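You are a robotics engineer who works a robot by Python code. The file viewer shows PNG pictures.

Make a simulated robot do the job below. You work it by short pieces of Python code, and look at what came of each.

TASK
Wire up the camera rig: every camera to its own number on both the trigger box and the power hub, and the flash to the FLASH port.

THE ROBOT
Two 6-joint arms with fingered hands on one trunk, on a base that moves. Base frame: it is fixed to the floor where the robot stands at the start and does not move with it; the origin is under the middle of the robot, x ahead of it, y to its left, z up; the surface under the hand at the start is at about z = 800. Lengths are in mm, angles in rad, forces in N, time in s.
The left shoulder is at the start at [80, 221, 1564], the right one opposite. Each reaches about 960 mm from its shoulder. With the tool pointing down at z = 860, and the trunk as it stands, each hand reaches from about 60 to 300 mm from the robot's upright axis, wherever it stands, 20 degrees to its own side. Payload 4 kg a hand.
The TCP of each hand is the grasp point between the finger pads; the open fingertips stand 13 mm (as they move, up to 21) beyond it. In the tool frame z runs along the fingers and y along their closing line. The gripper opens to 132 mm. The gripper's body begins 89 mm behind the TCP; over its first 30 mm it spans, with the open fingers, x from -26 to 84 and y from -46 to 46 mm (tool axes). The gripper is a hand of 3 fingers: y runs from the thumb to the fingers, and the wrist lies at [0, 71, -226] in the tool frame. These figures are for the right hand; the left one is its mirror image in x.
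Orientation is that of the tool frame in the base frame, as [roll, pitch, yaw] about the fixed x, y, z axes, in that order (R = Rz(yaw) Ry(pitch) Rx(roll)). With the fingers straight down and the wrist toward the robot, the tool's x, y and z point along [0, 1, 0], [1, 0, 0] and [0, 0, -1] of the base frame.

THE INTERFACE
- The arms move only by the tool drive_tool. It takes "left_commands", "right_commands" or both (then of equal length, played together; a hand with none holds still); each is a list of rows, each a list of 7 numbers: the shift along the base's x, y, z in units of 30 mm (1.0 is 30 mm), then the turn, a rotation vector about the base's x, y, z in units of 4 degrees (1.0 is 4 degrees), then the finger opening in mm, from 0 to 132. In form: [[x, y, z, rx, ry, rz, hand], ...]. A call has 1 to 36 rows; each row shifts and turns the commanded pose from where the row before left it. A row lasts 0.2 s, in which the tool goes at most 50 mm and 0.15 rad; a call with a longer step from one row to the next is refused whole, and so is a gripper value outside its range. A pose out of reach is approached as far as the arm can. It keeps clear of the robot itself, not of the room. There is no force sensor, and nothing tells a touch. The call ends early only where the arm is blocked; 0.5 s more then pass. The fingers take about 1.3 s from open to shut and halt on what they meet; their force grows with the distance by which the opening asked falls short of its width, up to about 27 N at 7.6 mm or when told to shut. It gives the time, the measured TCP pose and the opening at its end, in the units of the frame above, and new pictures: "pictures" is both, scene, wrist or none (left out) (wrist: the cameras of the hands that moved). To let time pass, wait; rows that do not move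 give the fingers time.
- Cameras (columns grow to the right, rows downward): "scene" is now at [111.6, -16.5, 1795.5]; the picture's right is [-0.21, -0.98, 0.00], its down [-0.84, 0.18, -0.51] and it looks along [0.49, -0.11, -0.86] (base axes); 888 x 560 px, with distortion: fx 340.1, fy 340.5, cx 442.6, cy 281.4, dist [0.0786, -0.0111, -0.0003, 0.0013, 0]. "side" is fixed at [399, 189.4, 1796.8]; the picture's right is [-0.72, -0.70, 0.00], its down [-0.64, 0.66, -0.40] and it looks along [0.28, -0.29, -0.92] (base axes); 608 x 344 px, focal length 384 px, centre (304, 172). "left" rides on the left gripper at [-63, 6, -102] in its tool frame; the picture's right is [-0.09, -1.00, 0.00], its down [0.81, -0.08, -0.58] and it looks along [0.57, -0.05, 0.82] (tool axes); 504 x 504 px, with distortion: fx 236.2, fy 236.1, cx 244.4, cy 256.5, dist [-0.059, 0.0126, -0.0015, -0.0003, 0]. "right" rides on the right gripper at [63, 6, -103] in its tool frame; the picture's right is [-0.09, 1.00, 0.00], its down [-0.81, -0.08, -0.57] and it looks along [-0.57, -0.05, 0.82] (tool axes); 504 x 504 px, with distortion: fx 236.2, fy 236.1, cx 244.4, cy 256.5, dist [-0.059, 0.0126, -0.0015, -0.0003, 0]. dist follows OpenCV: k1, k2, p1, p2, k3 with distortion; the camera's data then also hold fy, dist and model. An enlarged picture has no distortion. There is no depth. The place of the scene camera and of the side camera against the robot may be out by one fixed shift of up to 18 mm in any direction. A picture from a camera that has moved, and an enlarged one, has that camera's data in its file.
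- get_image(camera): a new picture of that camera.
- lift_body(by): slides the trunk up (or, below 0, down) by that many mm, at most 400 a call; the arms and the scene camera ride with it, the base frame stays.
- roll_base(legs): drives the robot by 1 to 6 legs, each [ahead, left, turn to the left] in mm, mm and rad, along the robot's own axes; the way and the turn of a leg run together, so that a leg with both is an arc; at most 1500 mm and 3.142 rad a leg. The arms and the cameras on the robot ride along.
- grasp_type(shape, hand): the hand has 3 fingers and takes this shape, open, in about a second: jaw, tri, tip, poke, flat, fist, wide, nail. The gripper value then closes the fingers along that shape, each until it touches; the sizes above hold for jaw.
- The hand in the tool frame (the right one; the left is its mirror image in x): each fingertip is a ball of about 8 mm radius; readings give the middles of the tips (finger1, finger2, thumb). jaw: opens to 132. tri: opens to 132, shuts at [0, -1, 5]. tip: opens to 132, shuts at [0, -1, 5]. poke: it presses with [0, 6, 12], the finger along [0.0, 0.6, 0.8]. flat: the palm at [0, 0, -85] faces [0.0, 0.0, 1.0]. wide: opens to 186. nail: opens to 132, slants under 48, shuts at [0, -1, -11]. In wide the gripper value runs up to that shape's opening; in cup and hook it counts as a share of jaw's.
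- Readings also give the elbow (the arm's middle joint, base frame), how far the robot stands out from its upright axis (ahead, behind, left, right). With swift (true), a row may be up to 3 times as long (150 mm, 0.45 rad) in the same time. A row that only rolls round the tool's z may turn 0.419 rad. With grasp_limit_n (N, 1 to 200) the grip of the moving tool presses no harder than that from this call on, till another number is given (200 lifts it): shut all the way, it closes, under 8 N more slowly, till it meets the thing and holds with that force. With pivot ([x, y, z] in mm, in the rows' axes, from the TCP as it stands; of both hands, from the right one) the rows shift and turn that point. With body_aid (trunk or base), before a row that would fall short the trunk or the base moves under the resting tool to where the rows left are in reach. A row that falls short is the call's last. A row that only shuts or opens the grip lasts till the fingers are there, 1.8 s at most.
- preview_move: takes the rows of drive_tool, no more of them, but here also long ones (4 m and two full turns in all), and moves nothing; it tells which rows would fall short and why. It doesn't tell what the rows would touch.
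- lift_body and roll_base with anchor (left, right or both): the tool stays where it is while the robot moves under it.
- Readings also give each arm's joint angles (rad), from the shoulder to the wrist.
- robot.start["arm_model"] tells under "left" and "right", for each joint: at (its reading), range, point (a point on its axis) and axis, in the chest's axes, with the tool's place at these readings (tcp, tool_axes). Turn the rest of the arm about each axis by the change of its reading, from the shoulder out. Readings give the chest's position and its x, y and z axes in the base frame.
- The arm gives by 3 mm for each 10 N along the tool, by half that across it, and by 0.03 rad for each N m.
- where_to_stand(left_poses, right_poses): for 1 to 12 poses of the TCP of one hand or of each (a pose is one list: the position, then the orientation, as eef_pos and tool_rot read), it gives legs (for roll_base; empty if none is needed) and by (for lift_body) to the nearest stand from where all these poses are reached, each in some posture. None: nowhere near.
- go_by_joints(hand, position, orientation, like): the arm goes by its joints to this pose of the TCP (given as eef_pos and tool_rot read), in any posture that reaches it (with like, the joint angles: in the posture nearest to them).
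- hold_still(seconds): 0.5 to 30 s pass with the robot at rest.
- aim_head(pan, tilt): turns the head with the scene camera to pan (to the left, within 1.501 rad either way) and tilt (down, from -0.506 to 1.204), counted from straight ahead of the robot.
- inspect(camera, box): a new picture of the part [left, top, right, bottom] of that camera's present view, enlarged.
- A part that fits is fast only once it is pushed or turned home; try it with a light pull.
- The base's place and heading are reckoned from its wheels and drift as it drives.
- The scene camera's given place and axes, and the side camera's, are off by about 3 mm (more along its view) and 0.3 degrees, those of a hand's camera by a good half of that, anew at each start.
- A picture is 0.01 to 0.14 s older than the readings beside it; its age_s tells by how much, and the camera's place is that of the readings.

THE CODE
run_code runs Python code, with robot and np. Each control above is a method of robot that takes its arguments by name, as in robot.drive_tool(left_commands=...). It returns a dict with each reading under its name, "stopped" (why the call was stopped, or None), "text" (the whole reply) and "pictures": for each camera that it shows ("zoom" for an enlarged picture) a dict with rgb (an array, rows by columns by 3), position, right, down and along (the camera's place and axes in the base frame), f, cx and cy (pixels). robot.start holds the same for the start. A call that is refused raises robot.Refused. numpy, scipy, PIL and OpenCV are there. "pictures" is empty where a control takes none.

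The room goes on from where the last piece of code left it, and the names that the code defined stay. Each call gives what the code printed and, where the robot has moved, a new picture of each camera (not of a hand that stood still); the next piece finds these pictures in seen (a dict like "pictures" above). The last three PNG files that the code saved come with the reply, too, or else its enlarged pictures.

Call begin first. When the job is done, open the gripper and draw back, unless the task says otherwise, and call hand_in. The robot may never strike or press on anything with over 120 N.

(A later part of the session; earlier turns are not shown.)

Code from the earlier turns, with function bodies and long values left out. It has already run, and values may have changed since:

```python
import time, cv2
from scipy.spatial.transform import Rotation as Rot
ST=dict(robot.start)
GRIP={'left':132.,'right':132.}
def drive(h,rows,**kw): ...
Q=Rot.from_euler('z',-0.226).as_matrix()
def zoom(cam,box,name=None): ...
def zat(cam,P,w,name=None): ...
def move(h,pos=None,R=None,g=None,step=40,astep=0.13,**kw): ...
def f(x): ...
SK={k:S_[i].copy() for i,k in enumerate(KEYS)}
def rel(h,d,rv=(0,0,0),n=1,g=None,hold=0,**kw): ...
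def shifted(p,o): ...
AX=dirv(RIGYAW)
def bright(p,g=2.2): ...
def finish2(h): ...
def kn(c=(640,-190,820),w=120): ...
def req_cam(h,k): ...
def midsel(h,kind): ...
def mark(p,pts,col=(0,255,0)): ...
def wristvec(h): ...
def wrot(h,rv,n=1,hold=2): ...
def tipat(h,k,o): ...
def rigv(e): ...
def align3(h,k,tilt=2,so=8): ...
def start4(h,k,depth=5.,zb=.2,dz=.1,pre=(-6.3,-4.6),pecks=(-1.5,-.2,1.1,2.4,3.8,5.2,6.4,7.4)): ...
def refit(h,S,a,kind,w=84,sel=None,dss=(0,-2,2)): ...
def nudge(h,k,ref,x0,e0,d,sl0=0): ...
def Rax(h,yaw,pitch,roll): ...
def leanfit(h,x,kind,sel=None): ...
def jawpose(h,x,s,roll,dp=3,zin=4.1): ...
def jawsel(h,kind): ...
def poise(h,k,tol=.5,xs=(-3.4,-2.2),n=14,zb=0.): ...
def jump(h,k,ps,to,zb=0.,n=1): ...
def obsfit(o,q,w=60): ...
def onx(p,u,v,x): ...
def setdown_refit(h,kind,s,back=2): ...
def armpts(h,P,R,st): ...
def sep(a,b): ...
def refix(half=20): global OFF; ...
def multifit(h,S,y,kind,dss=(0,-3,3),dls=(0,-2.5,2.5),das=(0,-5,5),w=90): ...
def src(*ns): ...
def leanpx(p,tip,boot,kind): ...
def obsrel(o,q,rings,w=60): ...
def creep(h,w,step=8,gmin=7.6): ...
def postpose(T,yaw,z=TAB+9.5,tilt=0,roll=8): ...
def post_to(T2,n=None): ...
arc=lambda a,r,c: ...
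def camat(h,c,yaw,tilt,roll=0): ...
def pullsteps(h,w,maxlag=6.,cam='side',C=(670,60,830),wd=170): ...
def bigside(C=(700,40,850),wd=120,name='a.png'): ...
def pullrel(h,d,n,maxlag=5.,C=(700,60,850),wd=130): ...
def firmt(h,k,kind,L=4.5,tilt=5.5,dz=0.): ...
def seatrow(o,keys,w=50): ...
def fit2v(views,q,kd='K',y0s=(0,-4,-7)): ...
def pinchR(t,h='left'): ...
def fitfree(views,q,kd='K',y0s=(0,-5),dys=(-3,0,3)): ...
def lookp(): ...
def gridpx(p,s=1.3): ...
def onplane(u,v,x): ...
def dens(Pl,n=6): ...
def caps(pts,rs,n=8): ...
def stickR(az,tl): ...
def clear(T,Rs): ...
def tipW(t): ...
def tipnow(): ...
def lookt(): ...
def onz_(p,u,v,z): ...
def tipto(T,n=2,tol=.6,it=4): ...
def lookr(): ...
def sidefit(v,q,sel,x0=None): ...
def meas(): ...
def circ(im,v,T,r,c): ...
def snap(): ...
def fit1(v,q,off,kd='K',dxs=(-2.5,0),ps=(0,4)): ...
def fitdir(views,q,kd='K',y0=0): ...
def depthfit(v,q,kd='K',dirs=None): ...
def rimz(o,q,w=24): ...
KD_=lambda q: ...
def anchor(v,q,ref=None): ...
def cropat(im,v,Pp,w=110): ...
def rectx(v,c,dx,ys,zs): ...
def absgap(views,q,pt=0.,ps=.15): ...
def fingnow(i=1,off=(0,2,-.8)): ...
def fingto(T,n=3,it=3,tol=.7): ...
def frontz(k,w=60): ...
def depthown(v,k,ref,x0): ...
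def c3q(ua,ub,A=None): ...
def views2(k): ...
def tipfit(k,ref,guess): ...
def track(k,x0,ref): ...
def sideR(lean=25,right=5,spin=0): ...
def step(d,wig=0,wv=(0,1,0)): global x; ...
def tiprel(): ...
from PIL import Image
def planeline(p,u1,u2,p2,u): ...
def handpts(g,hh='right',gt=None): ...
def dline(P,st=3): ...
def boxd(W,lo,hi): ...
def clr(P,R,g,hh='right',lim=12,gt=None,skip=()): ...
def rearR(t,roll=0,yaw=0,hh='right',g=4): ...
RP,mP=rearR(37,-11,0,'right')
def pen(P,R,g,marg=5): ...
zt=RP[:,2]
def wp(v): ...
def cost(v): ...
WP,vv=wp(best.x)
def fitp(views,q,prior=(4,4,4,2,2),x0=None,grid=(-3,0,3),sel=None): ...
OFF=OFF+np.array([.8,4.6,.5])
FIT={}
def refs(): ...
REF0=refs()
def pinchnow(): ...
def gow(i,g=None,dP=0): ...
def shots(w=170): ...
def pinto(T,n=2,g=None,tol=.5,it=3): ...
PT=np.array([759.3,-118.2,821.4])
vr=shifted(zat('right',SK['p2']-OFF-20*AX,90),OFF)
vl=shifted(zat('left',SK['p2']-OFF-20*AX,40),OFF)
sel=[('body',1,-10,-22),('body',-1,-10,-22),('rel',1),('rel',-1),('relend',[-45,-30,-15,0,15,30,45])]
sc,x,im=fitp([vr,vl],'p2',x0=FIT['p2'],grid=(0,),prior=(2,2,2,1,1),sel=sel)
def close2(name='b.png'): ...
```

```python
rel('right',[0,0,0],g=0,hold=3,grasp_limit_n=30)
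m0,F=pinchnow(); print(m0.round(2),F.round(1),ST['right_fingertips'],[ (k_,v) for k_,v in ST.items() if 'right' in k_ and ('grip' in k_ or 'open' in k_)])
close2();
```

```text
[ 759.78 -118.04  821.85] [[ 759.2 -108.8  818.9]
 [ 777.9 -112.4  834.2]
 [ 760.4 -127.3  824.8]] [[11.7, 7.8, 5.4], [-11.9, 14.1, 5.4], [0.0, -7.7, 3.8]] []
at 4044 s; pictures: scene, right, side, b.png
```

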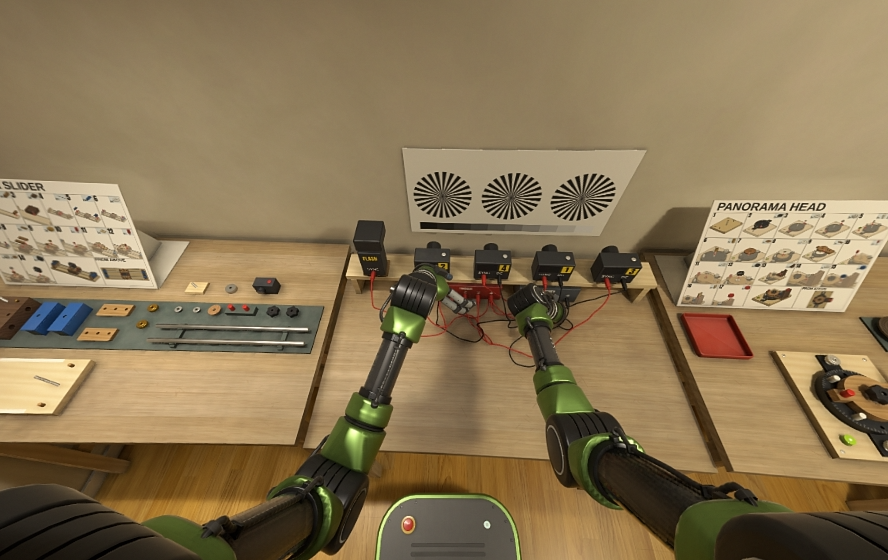

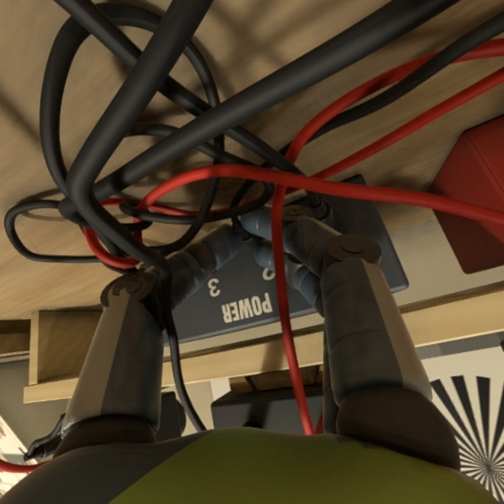

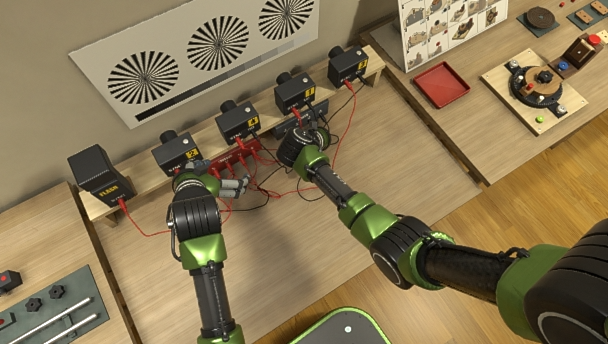

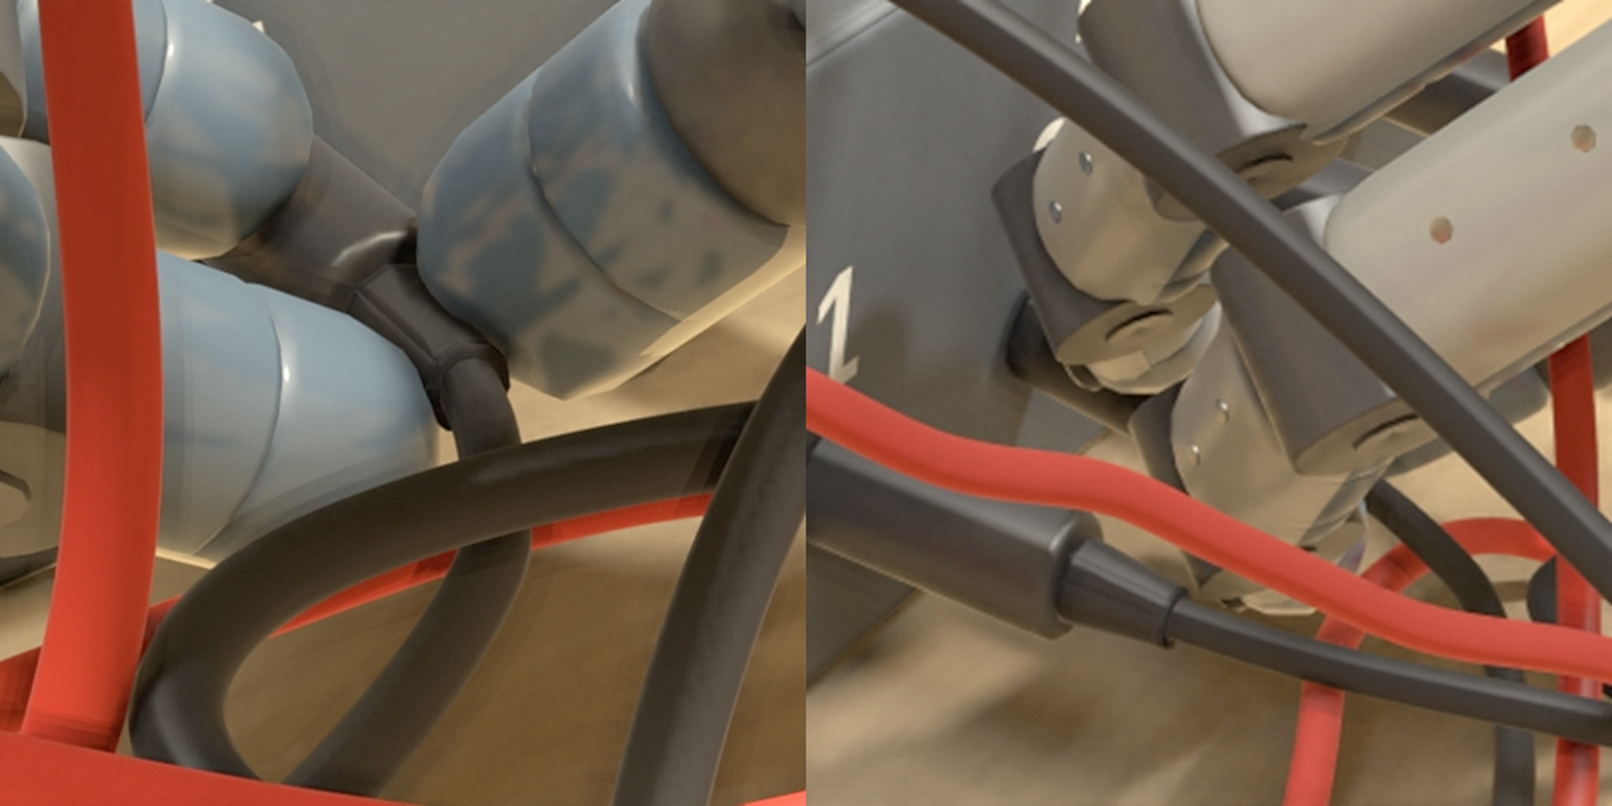

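```python
cmd=np.zeros(3)
def pst(d,wig=0,lab=''):
    global cmd
    rel('right',d,n=2,hold=1 if wig else 3); cmd=cmd+np.array(d,float)
    if wig:
        ds=[np.array(v)*wig for v in ((0,1,0),(0,-1,1),(0,-1,-1),(0,1,-1),(0,0,1),(0,0,0),(0,0,0),(0,0,0))]
        drive('right',[list(map(float,np.r_[Q@e/30,0,0,0,GRIP['right']])) for e in ds])
    m_,F=pinchnow(); print(lab,'cmd',cmd.round(1),'moved',(m_-m0).round(2),'lag',(cmd-(m_-m0)).round(2),ST['right_fingertips'])
pst([0,-2.4,1.6]); 
for i in range(3): pst([1.2,0,0])
close2();
```

```text
cmd [ 0.  -2.4  1.6] moved [-0.14 -1.29  0.37] lag [ 0.14 -1.11  1.23] [[11.7, 7.8, 5.4], [-11.7, 15.3, 6.0], [0.0, -7.7, 3.8]]
 cmd [ 1.2 -2.4  1.6] moved [-0.08 -1.39  0.49] lag [ 1.28 -1.01  1.11] [[11.7, 7.8, 5.4], [-11.7, 15.3, 6.0], [0.0, -7.7, 3.8]]
 cmd [ 2.4 -2.4  1.6] moved [ 0.09 -1.2   0.38] lag [ 2.31 -1.2   1.22] [[11.7, 7.8, 5.4], [-11.7, 15.3, 6.0], [0.0, -7.7, 3.8]]
 cmd [ 3.6 -2.4  1.6] moved [ 0.38 -1.32  0.28] lag [ 3.22 -1.08  1.32] [[11.7, 7.8, 5.4], [-11.7, 15.3, 6.0], [0.0, -7.7, 3.8]]
at 4048 s; pictures: scene, side, b.png
```

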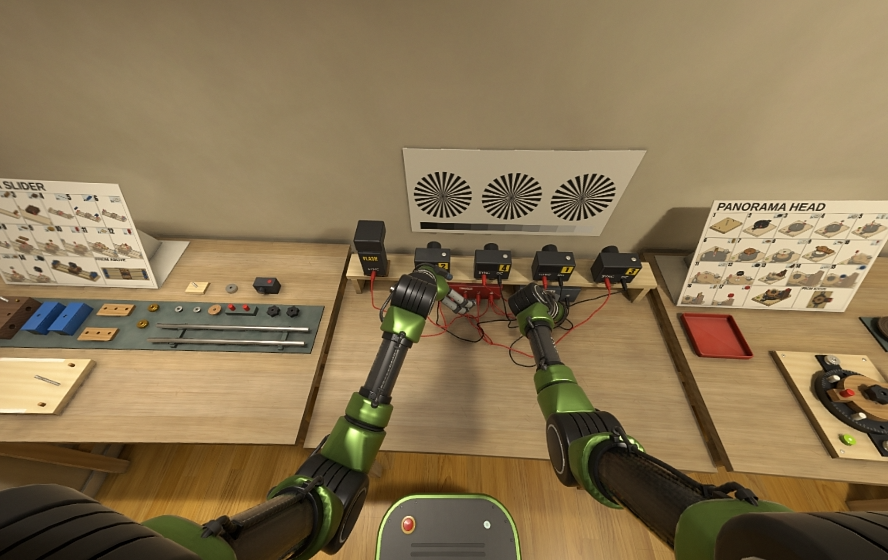

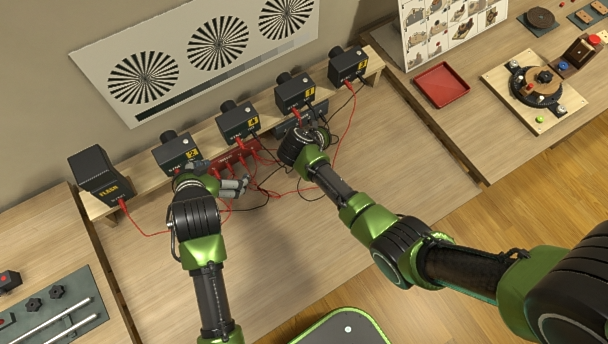

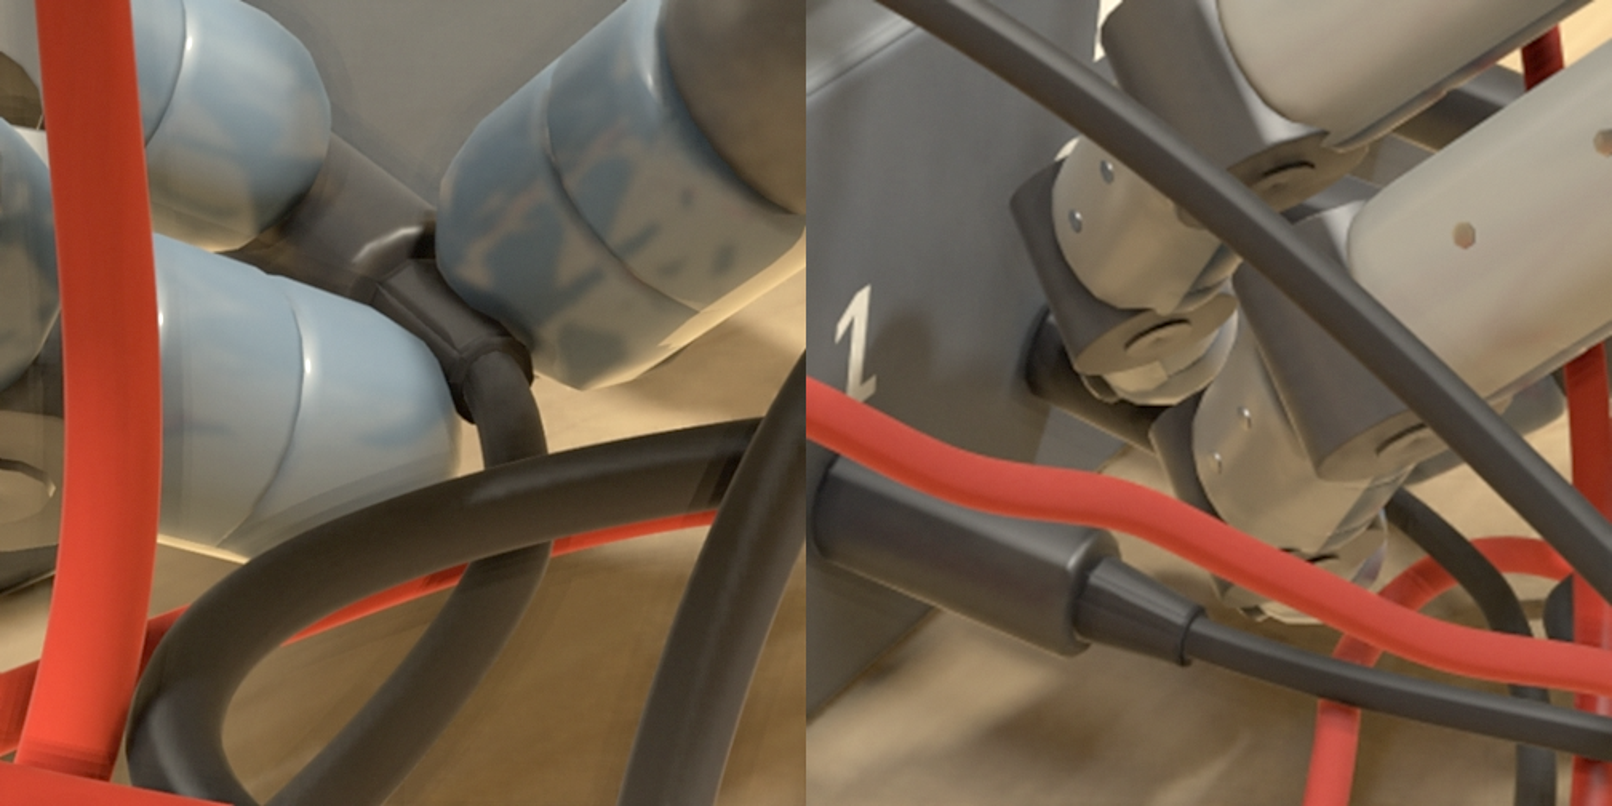

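```python
pst([-2,0,0])
def turn(rv,n=3):
    z=zoom('right',[200,200,300,300]); pv=pinchnow()[0]-z['tp']
    rel('right',[0,0,0],rv=rv,n=n,hold=3,pivot=[float(v) for v in Q@pv])
    m_,F=pinchnow(); print('turned; moved',(m_-m0).round(2),'lag',(cmd-(m_-m0)).round(2),ST['right_fingertips'],np.degrees(Rot.from_matrix(zoom('right',[200,200,300,300])['tR']@RP.T).as_rotvec()).round(1))
turn([0,2.5,4.])
pst([1.5,0,0],wig=.7); pst([1.2,0,0],wig=.7)
close2(); shots()
```

```text
cmd [ 1.6 -2.4  1.6] moved [ 0.12 -2.    0.56] lag [ 1.48 -0.4   1.04] [[11.7, 7.8, 5.4], [-11.7, 15.3, 6.0], [0.0, -7.7, 3.8]]
turned; moved [ 0.14 -2.16  0.56] lag [ 1.46 -0.24  1.04] [[11.7, 7.8, 5.4], [-12.5, 13.3, 5.4], [0.0, -7.7, 3.8]] [-0.2  2.3  3.8]
 cmd [ 3.1 -2.4  1.6] moved [ 0.28 -2.31  0.59] lag [ 2.82 -0.09  1.01] [[11.7, 7.8, 5.4], [-12.5, 13.3, 5.4], [0.0, -7.7, 3.8]]
 cmd [ 4.3 -2.4  1.6] moved [ 0.94 -1.77 -0.39] lag [ 3.36 -0.63  1.99] [[11.7, 7.8, 5.4], [-12.5, 13.3, 5.4], [0.0, -7.7, 3.8]]
at 4055 s; pictures: scene, right, side, b.png, a.png
```

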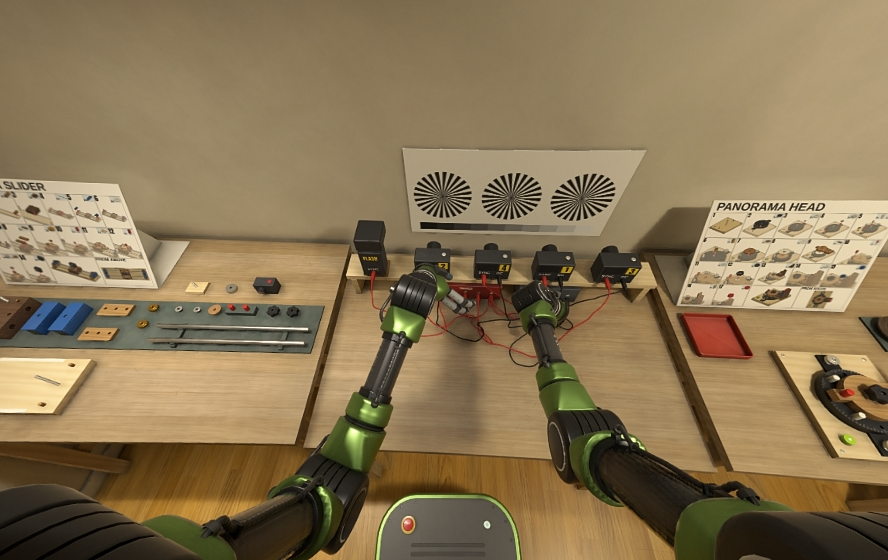

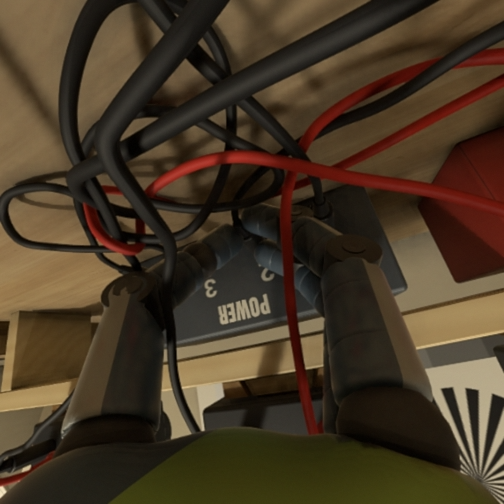

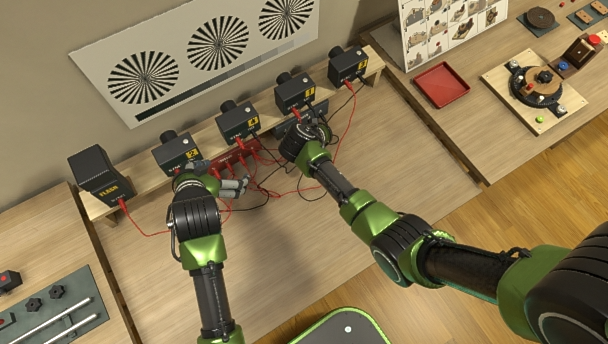

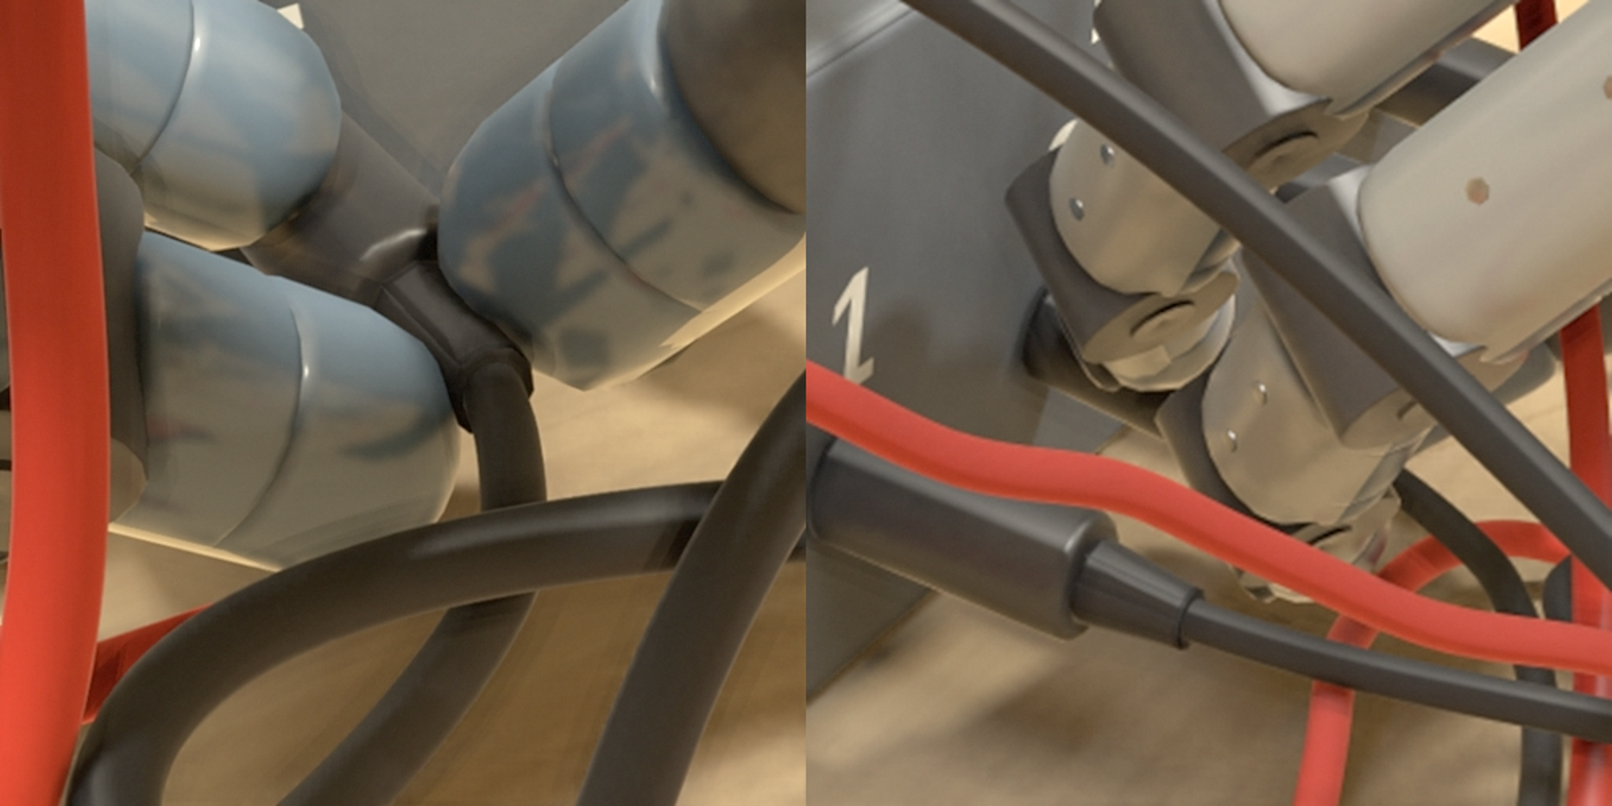

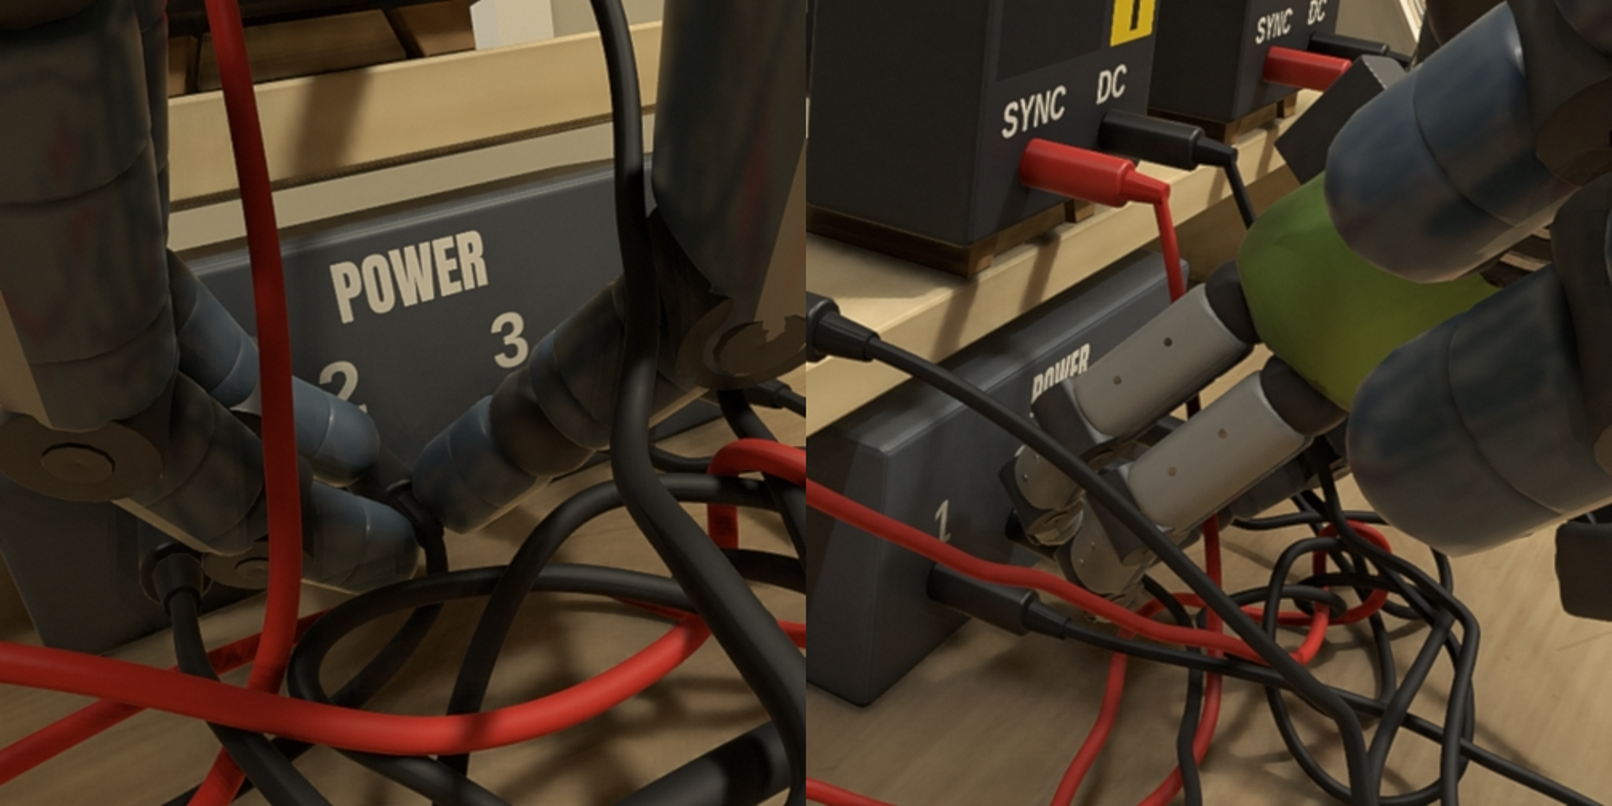

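```python
pst([-1.5,0,0]); pst([0,-.6,1.3],wig=.7); pst([1.5,0,0],wig=.7); pst([1.2,0,0],wig=.7)
close2();
```

```text
cmd [ 2.8 -2.4  1.6] moved [ 0.75 -1.85 -0.35] lag [ 2.05 -0.55  1.95] [[11.7, 7.8, 5.4], [-12.5, 13.3, 5.4], [0.0, -7.7, 3.8]]
 cmd [ 2.8 -3.   2.9] moved [ 1.19 -3.14  0.93] lag [1.61 0.14 1.97] [[11.7, 7.8, 5.4], [-12.7, 15.4, 5.8], [0.0, -7.7, 3.8]]
 cmd [ 4.3 -3.   2.9] moved [ 1.58 -3.27  1.02] lag [2.72 0.27 1.88] [[11.7, 7.8, 5.4], [-12.7, 15.4, 5.8], [0.0, -7.7, 3.8]]
 cmd [ 5.5 -3.   2.9] moved [ 0.84 -2.75  1.49] lag [ 4.66 -0.25  1.41] [[11.7, 7.8, 5.4], [-12.7, 15.4, 5.8], [0.0, -7.7, 3.8]]
at 4064 s; pictures: scene, side, b.png
```

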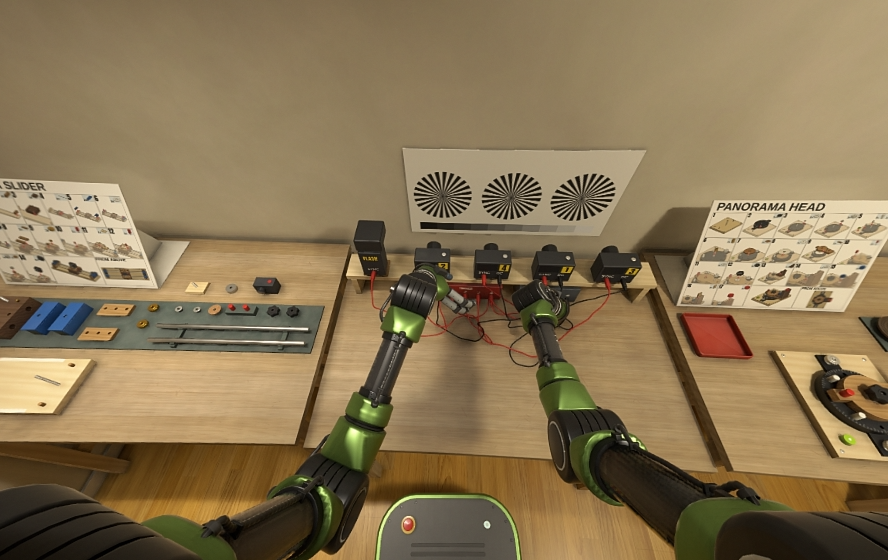

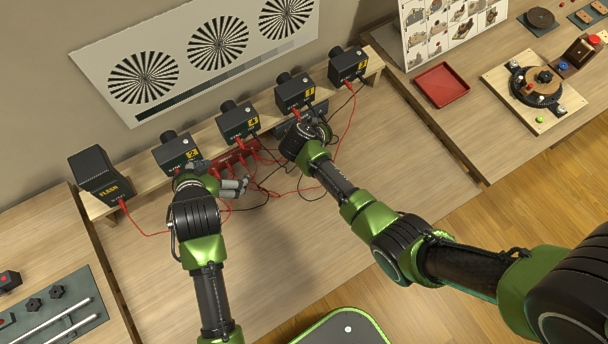

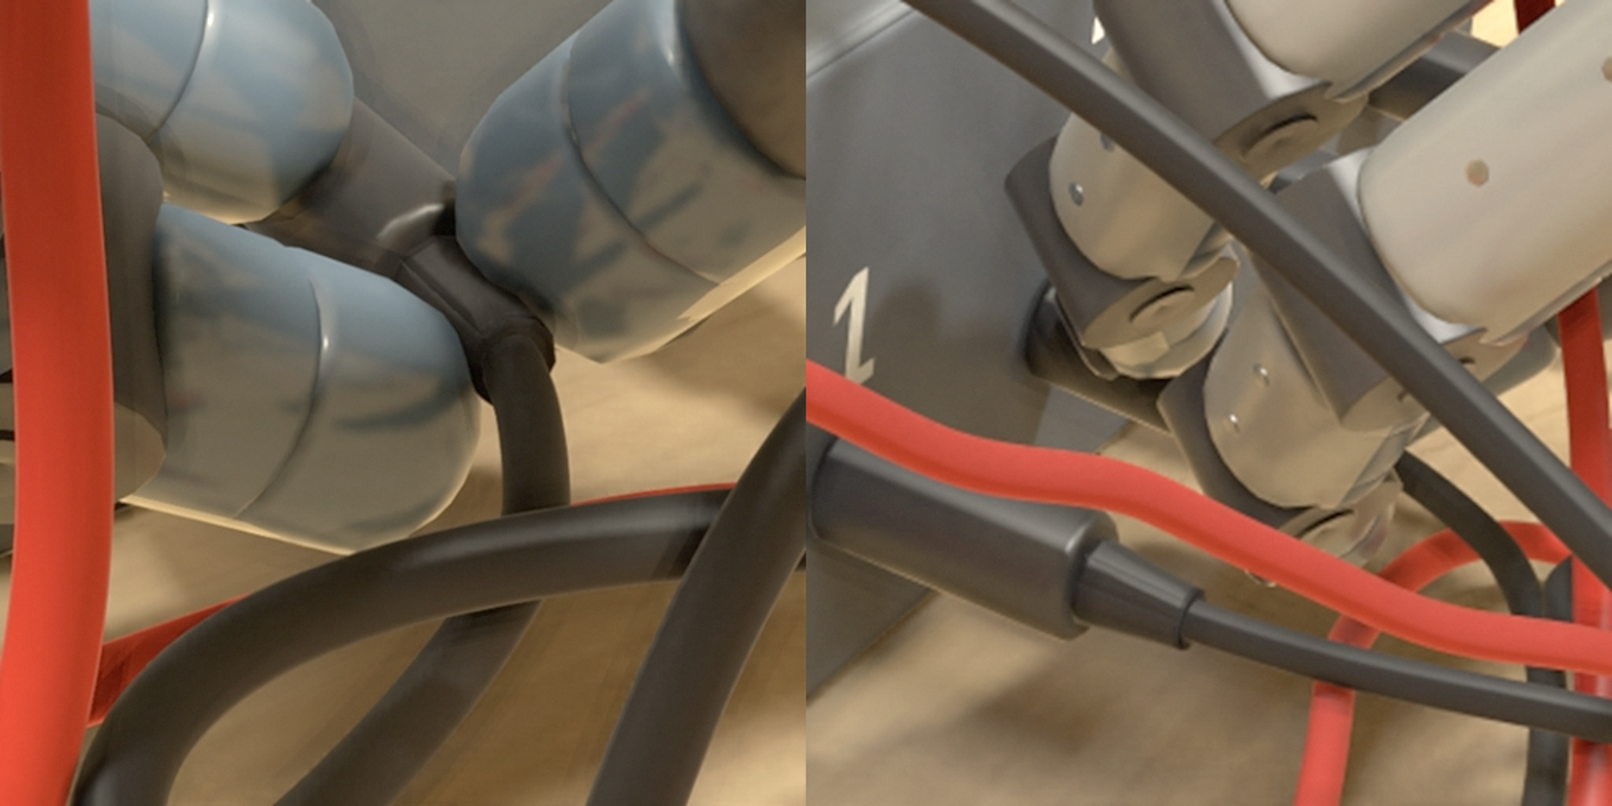

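```python
pst([-3.5,0,-.5])
rel('right',[0,0,0],g=11,hold=3)
print(pinchnow()[0].round(1))
close2('c.png')
rel('right',[-1,0,7],n=2,hold=1)
rel('right',[0,-1,8],n=2,hold=2)
print(pinchnow()[0].round(1)); shots()
```

```text
cmd [ 2.  -3.   2.4] moved [ 0.65 -2.5   1.21] lag [ 1.35 -0.5   1.19] [[11.7, 7.8, 5.4], [-12.7, 15.4, 5.8], [0.0, -7.7, 3.8]]
[ 761.1 -121.4  823.5]
[ 760.7 -123.1  836.5]
at 4069 s; pictures: scene, right, side, c.png, a.png
```

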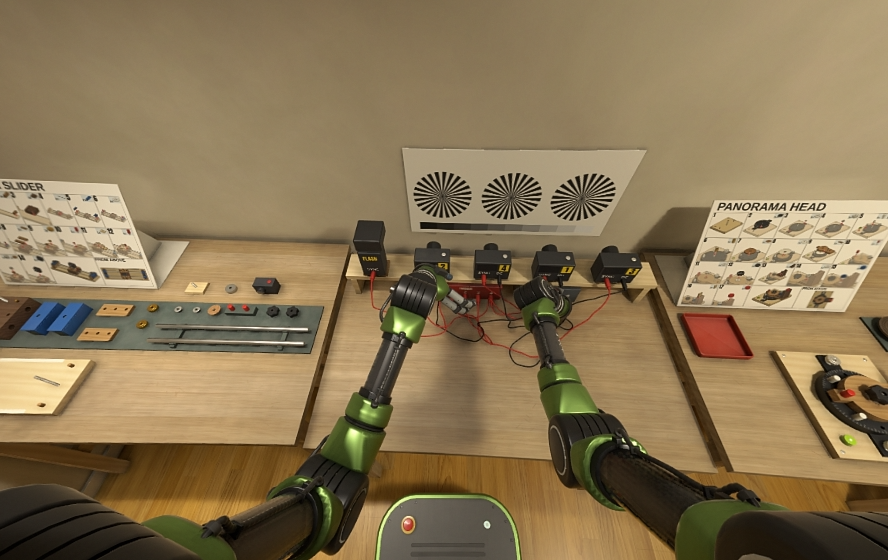

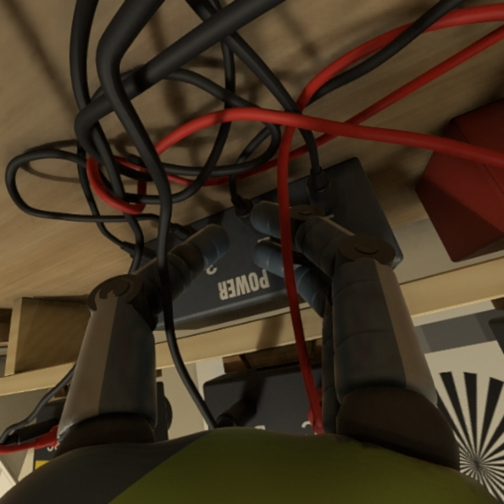

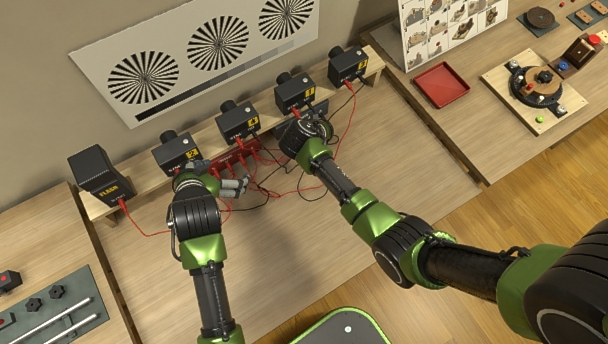

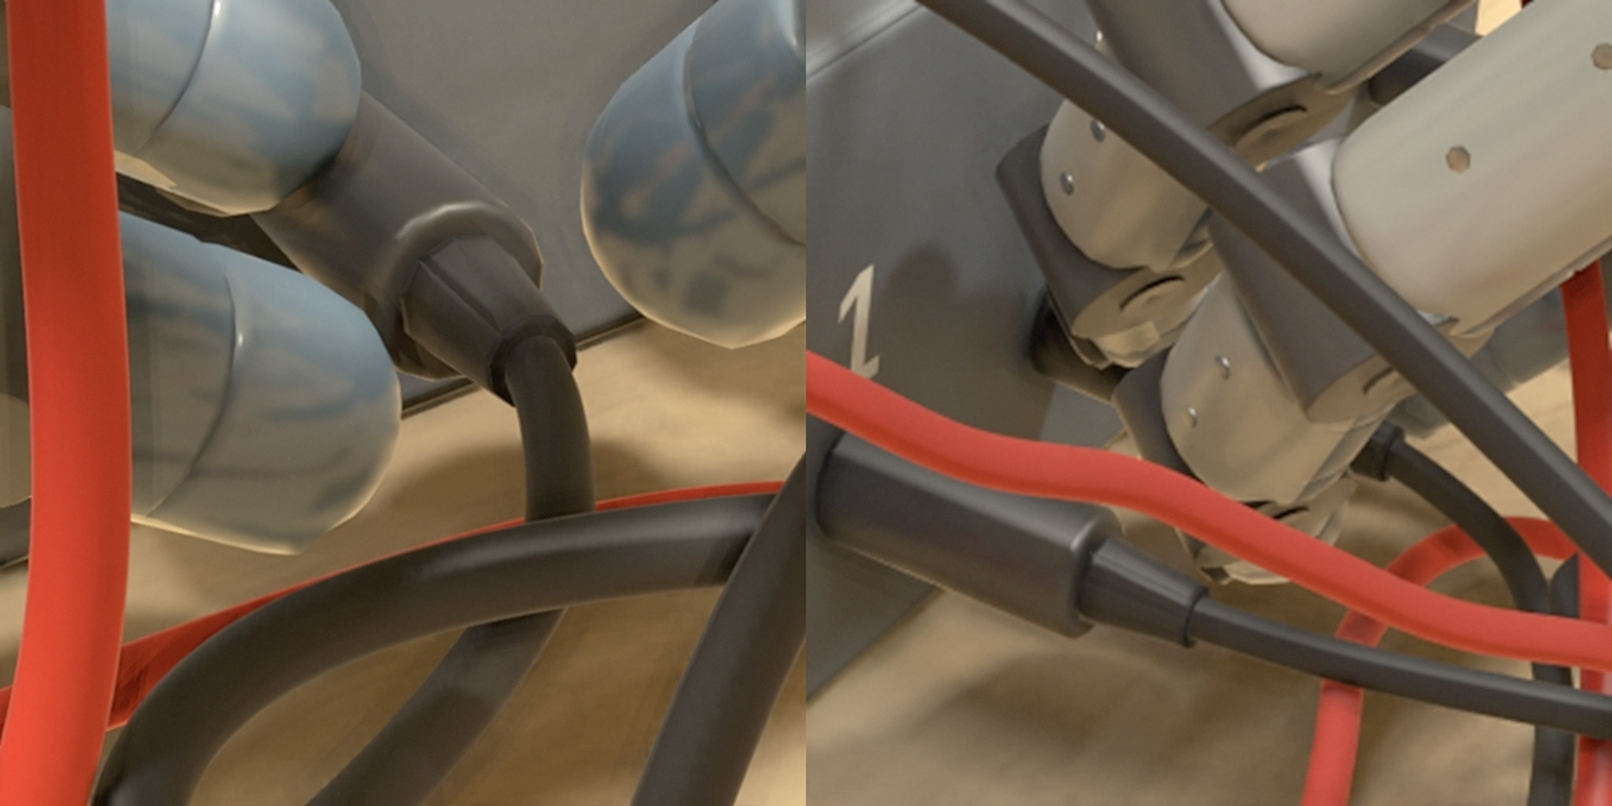

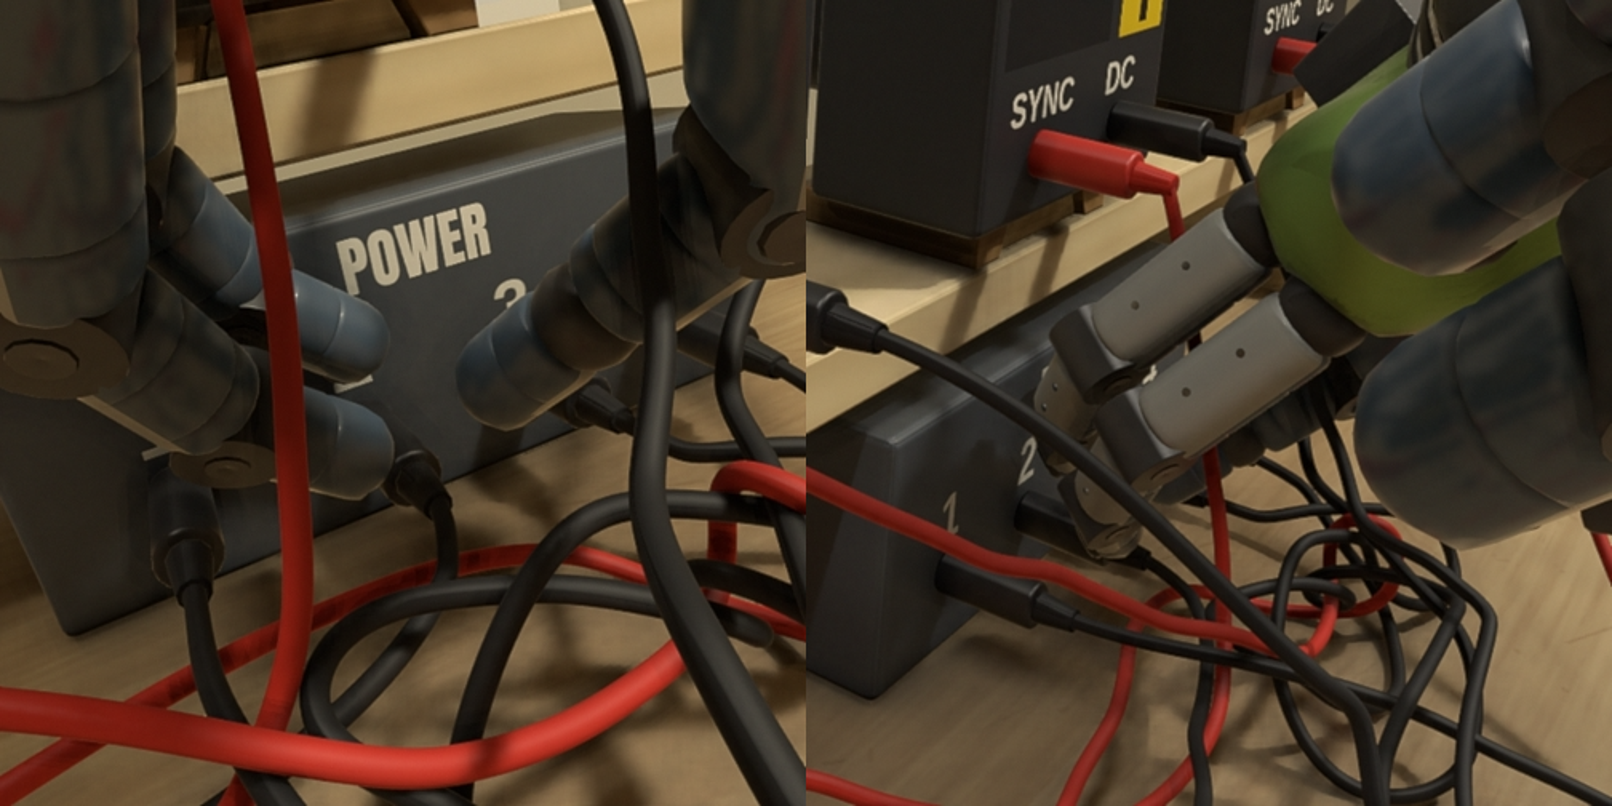

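```python
for i in (7,6,5): gow(i)
rel('right',[0,0,0],hold=2)
print(pinchnow()[1].round(1)); shots()
```

```text
[[ 759.9  -95.5  870.8]
 [ 776.6 -104.5  884.8]
 [ 742.  -160.4  867.9]]
at 4074 s; pictures: scene, right, side, a.png
```

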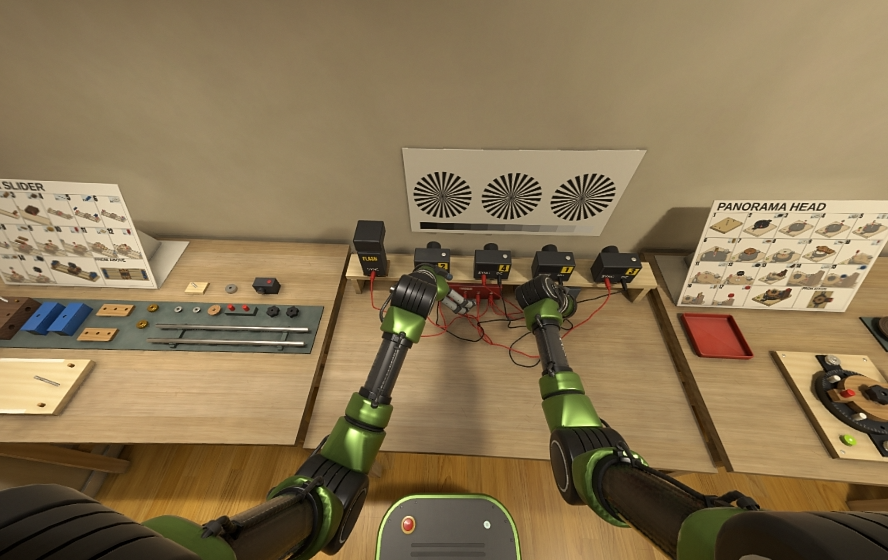

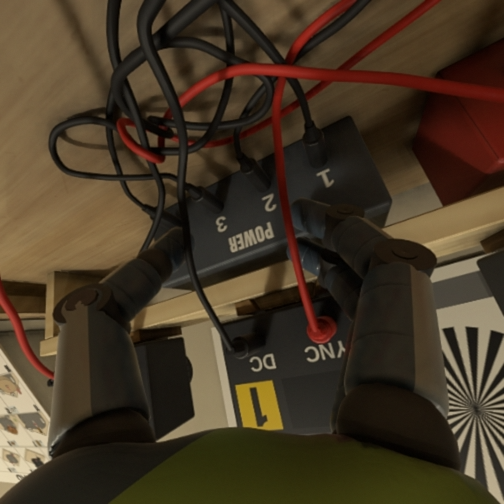

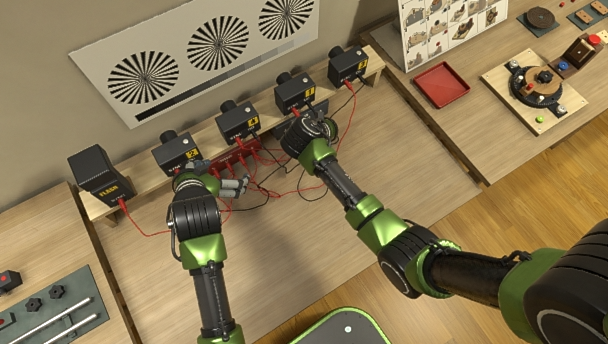

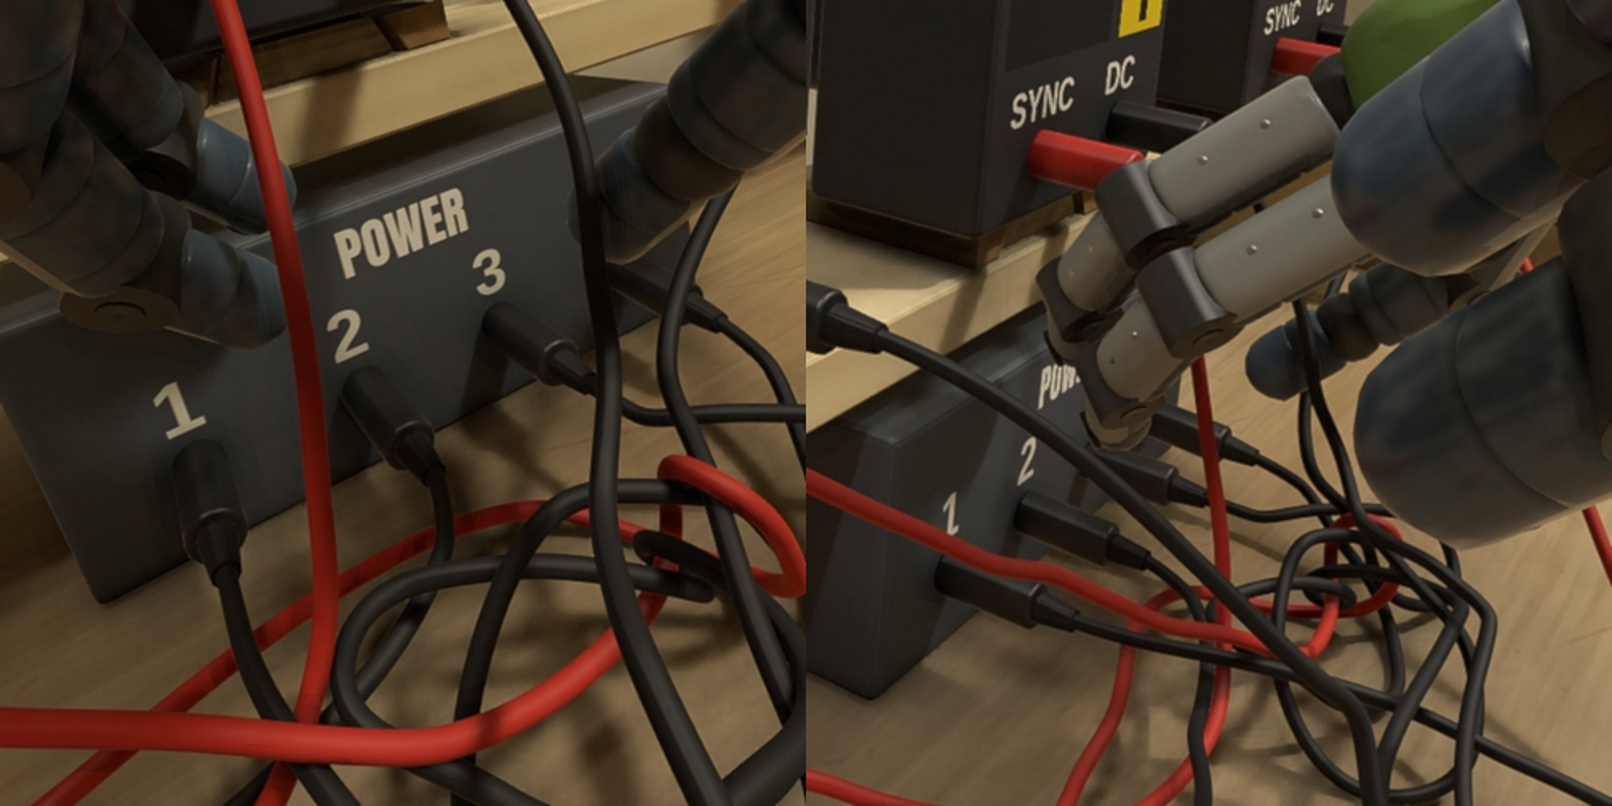

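```python
for i in (4,3,2,1,0): gow(i,dP=np.array([-1,-1.5,0]))
move('right',WP[0][0]-zt*45,RP,g=85); rel('right',[0,0,0],hold=3)
ims=[]; FIT2={}
for q in ('p1','p2','p3'):
    vr=shifted(zat('right',SK[q]-OFF-20*AX,60),OFF); vl=shifted(zat('left',SK[q]-OFF-20*AX,40),OFF)
    sc,x,im=fitp([vr,vl],q,grid=(-1.5,0,1.5),prior=(3,3,3,4,4)); print(q,'both',round(sc,2),(x[:3]-SK[q]).round(2),x[3:].round(1)); ims+=im; FIT2[q]=x
Image.fromarray(np.vstack([np.hstack(ims[0::2]),np.hstack(ims[1::2])])).save('a.png')
for q in ('p1','p2','p3','p4'):
    vr=shifted(zat('right',SK[q]-OFF-16*AX,70),OFF); vl=shifted(zat('left',SK[q]-OFF-16*AX,46),OFF)
    im=absgap([vr,vl],q,0,3)
R1=refs(); Image.fromarray(np.vstack([np.hstack([cv2.resize(REF0[q]['rgb'],(380,380)) for q in REF0]),np.hstack([cv2.resize(R1[q]['rgb'],(380,380)) for q in REF0])])).save('b.png')
```

```text
p1 both 1.21 [-2.11  0.55 -2.44] [-1.6 -7.3]
p2 both 1.25 [-1.93  0.56  1.79] [1.1 3.7]
p3 both 1.1 [-3.11  0.49  1.34] [-0.2 -0.9]
p1   gap 0.55 y 0.5 z -0.1 yaw -0.7 pitch 0.6 sc 1.19 [0.81]
p2   gap 0.89 y 0.4 z -0.7 yaw 1.9 pitch 2.2 sc 1.25 [0.93]
p3   gap 0.57 y 0.0 z -0.8 yaw 1.2 pitch -0.5 sc 1.10 [0.98]
p4   gap 0.85 y -0.4 z -1.3 yaw -1.4 pitch 2.7 sc 1.00 [0.97]
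at 4083 s; pictures: scene, right, side, a.png, b.png
```

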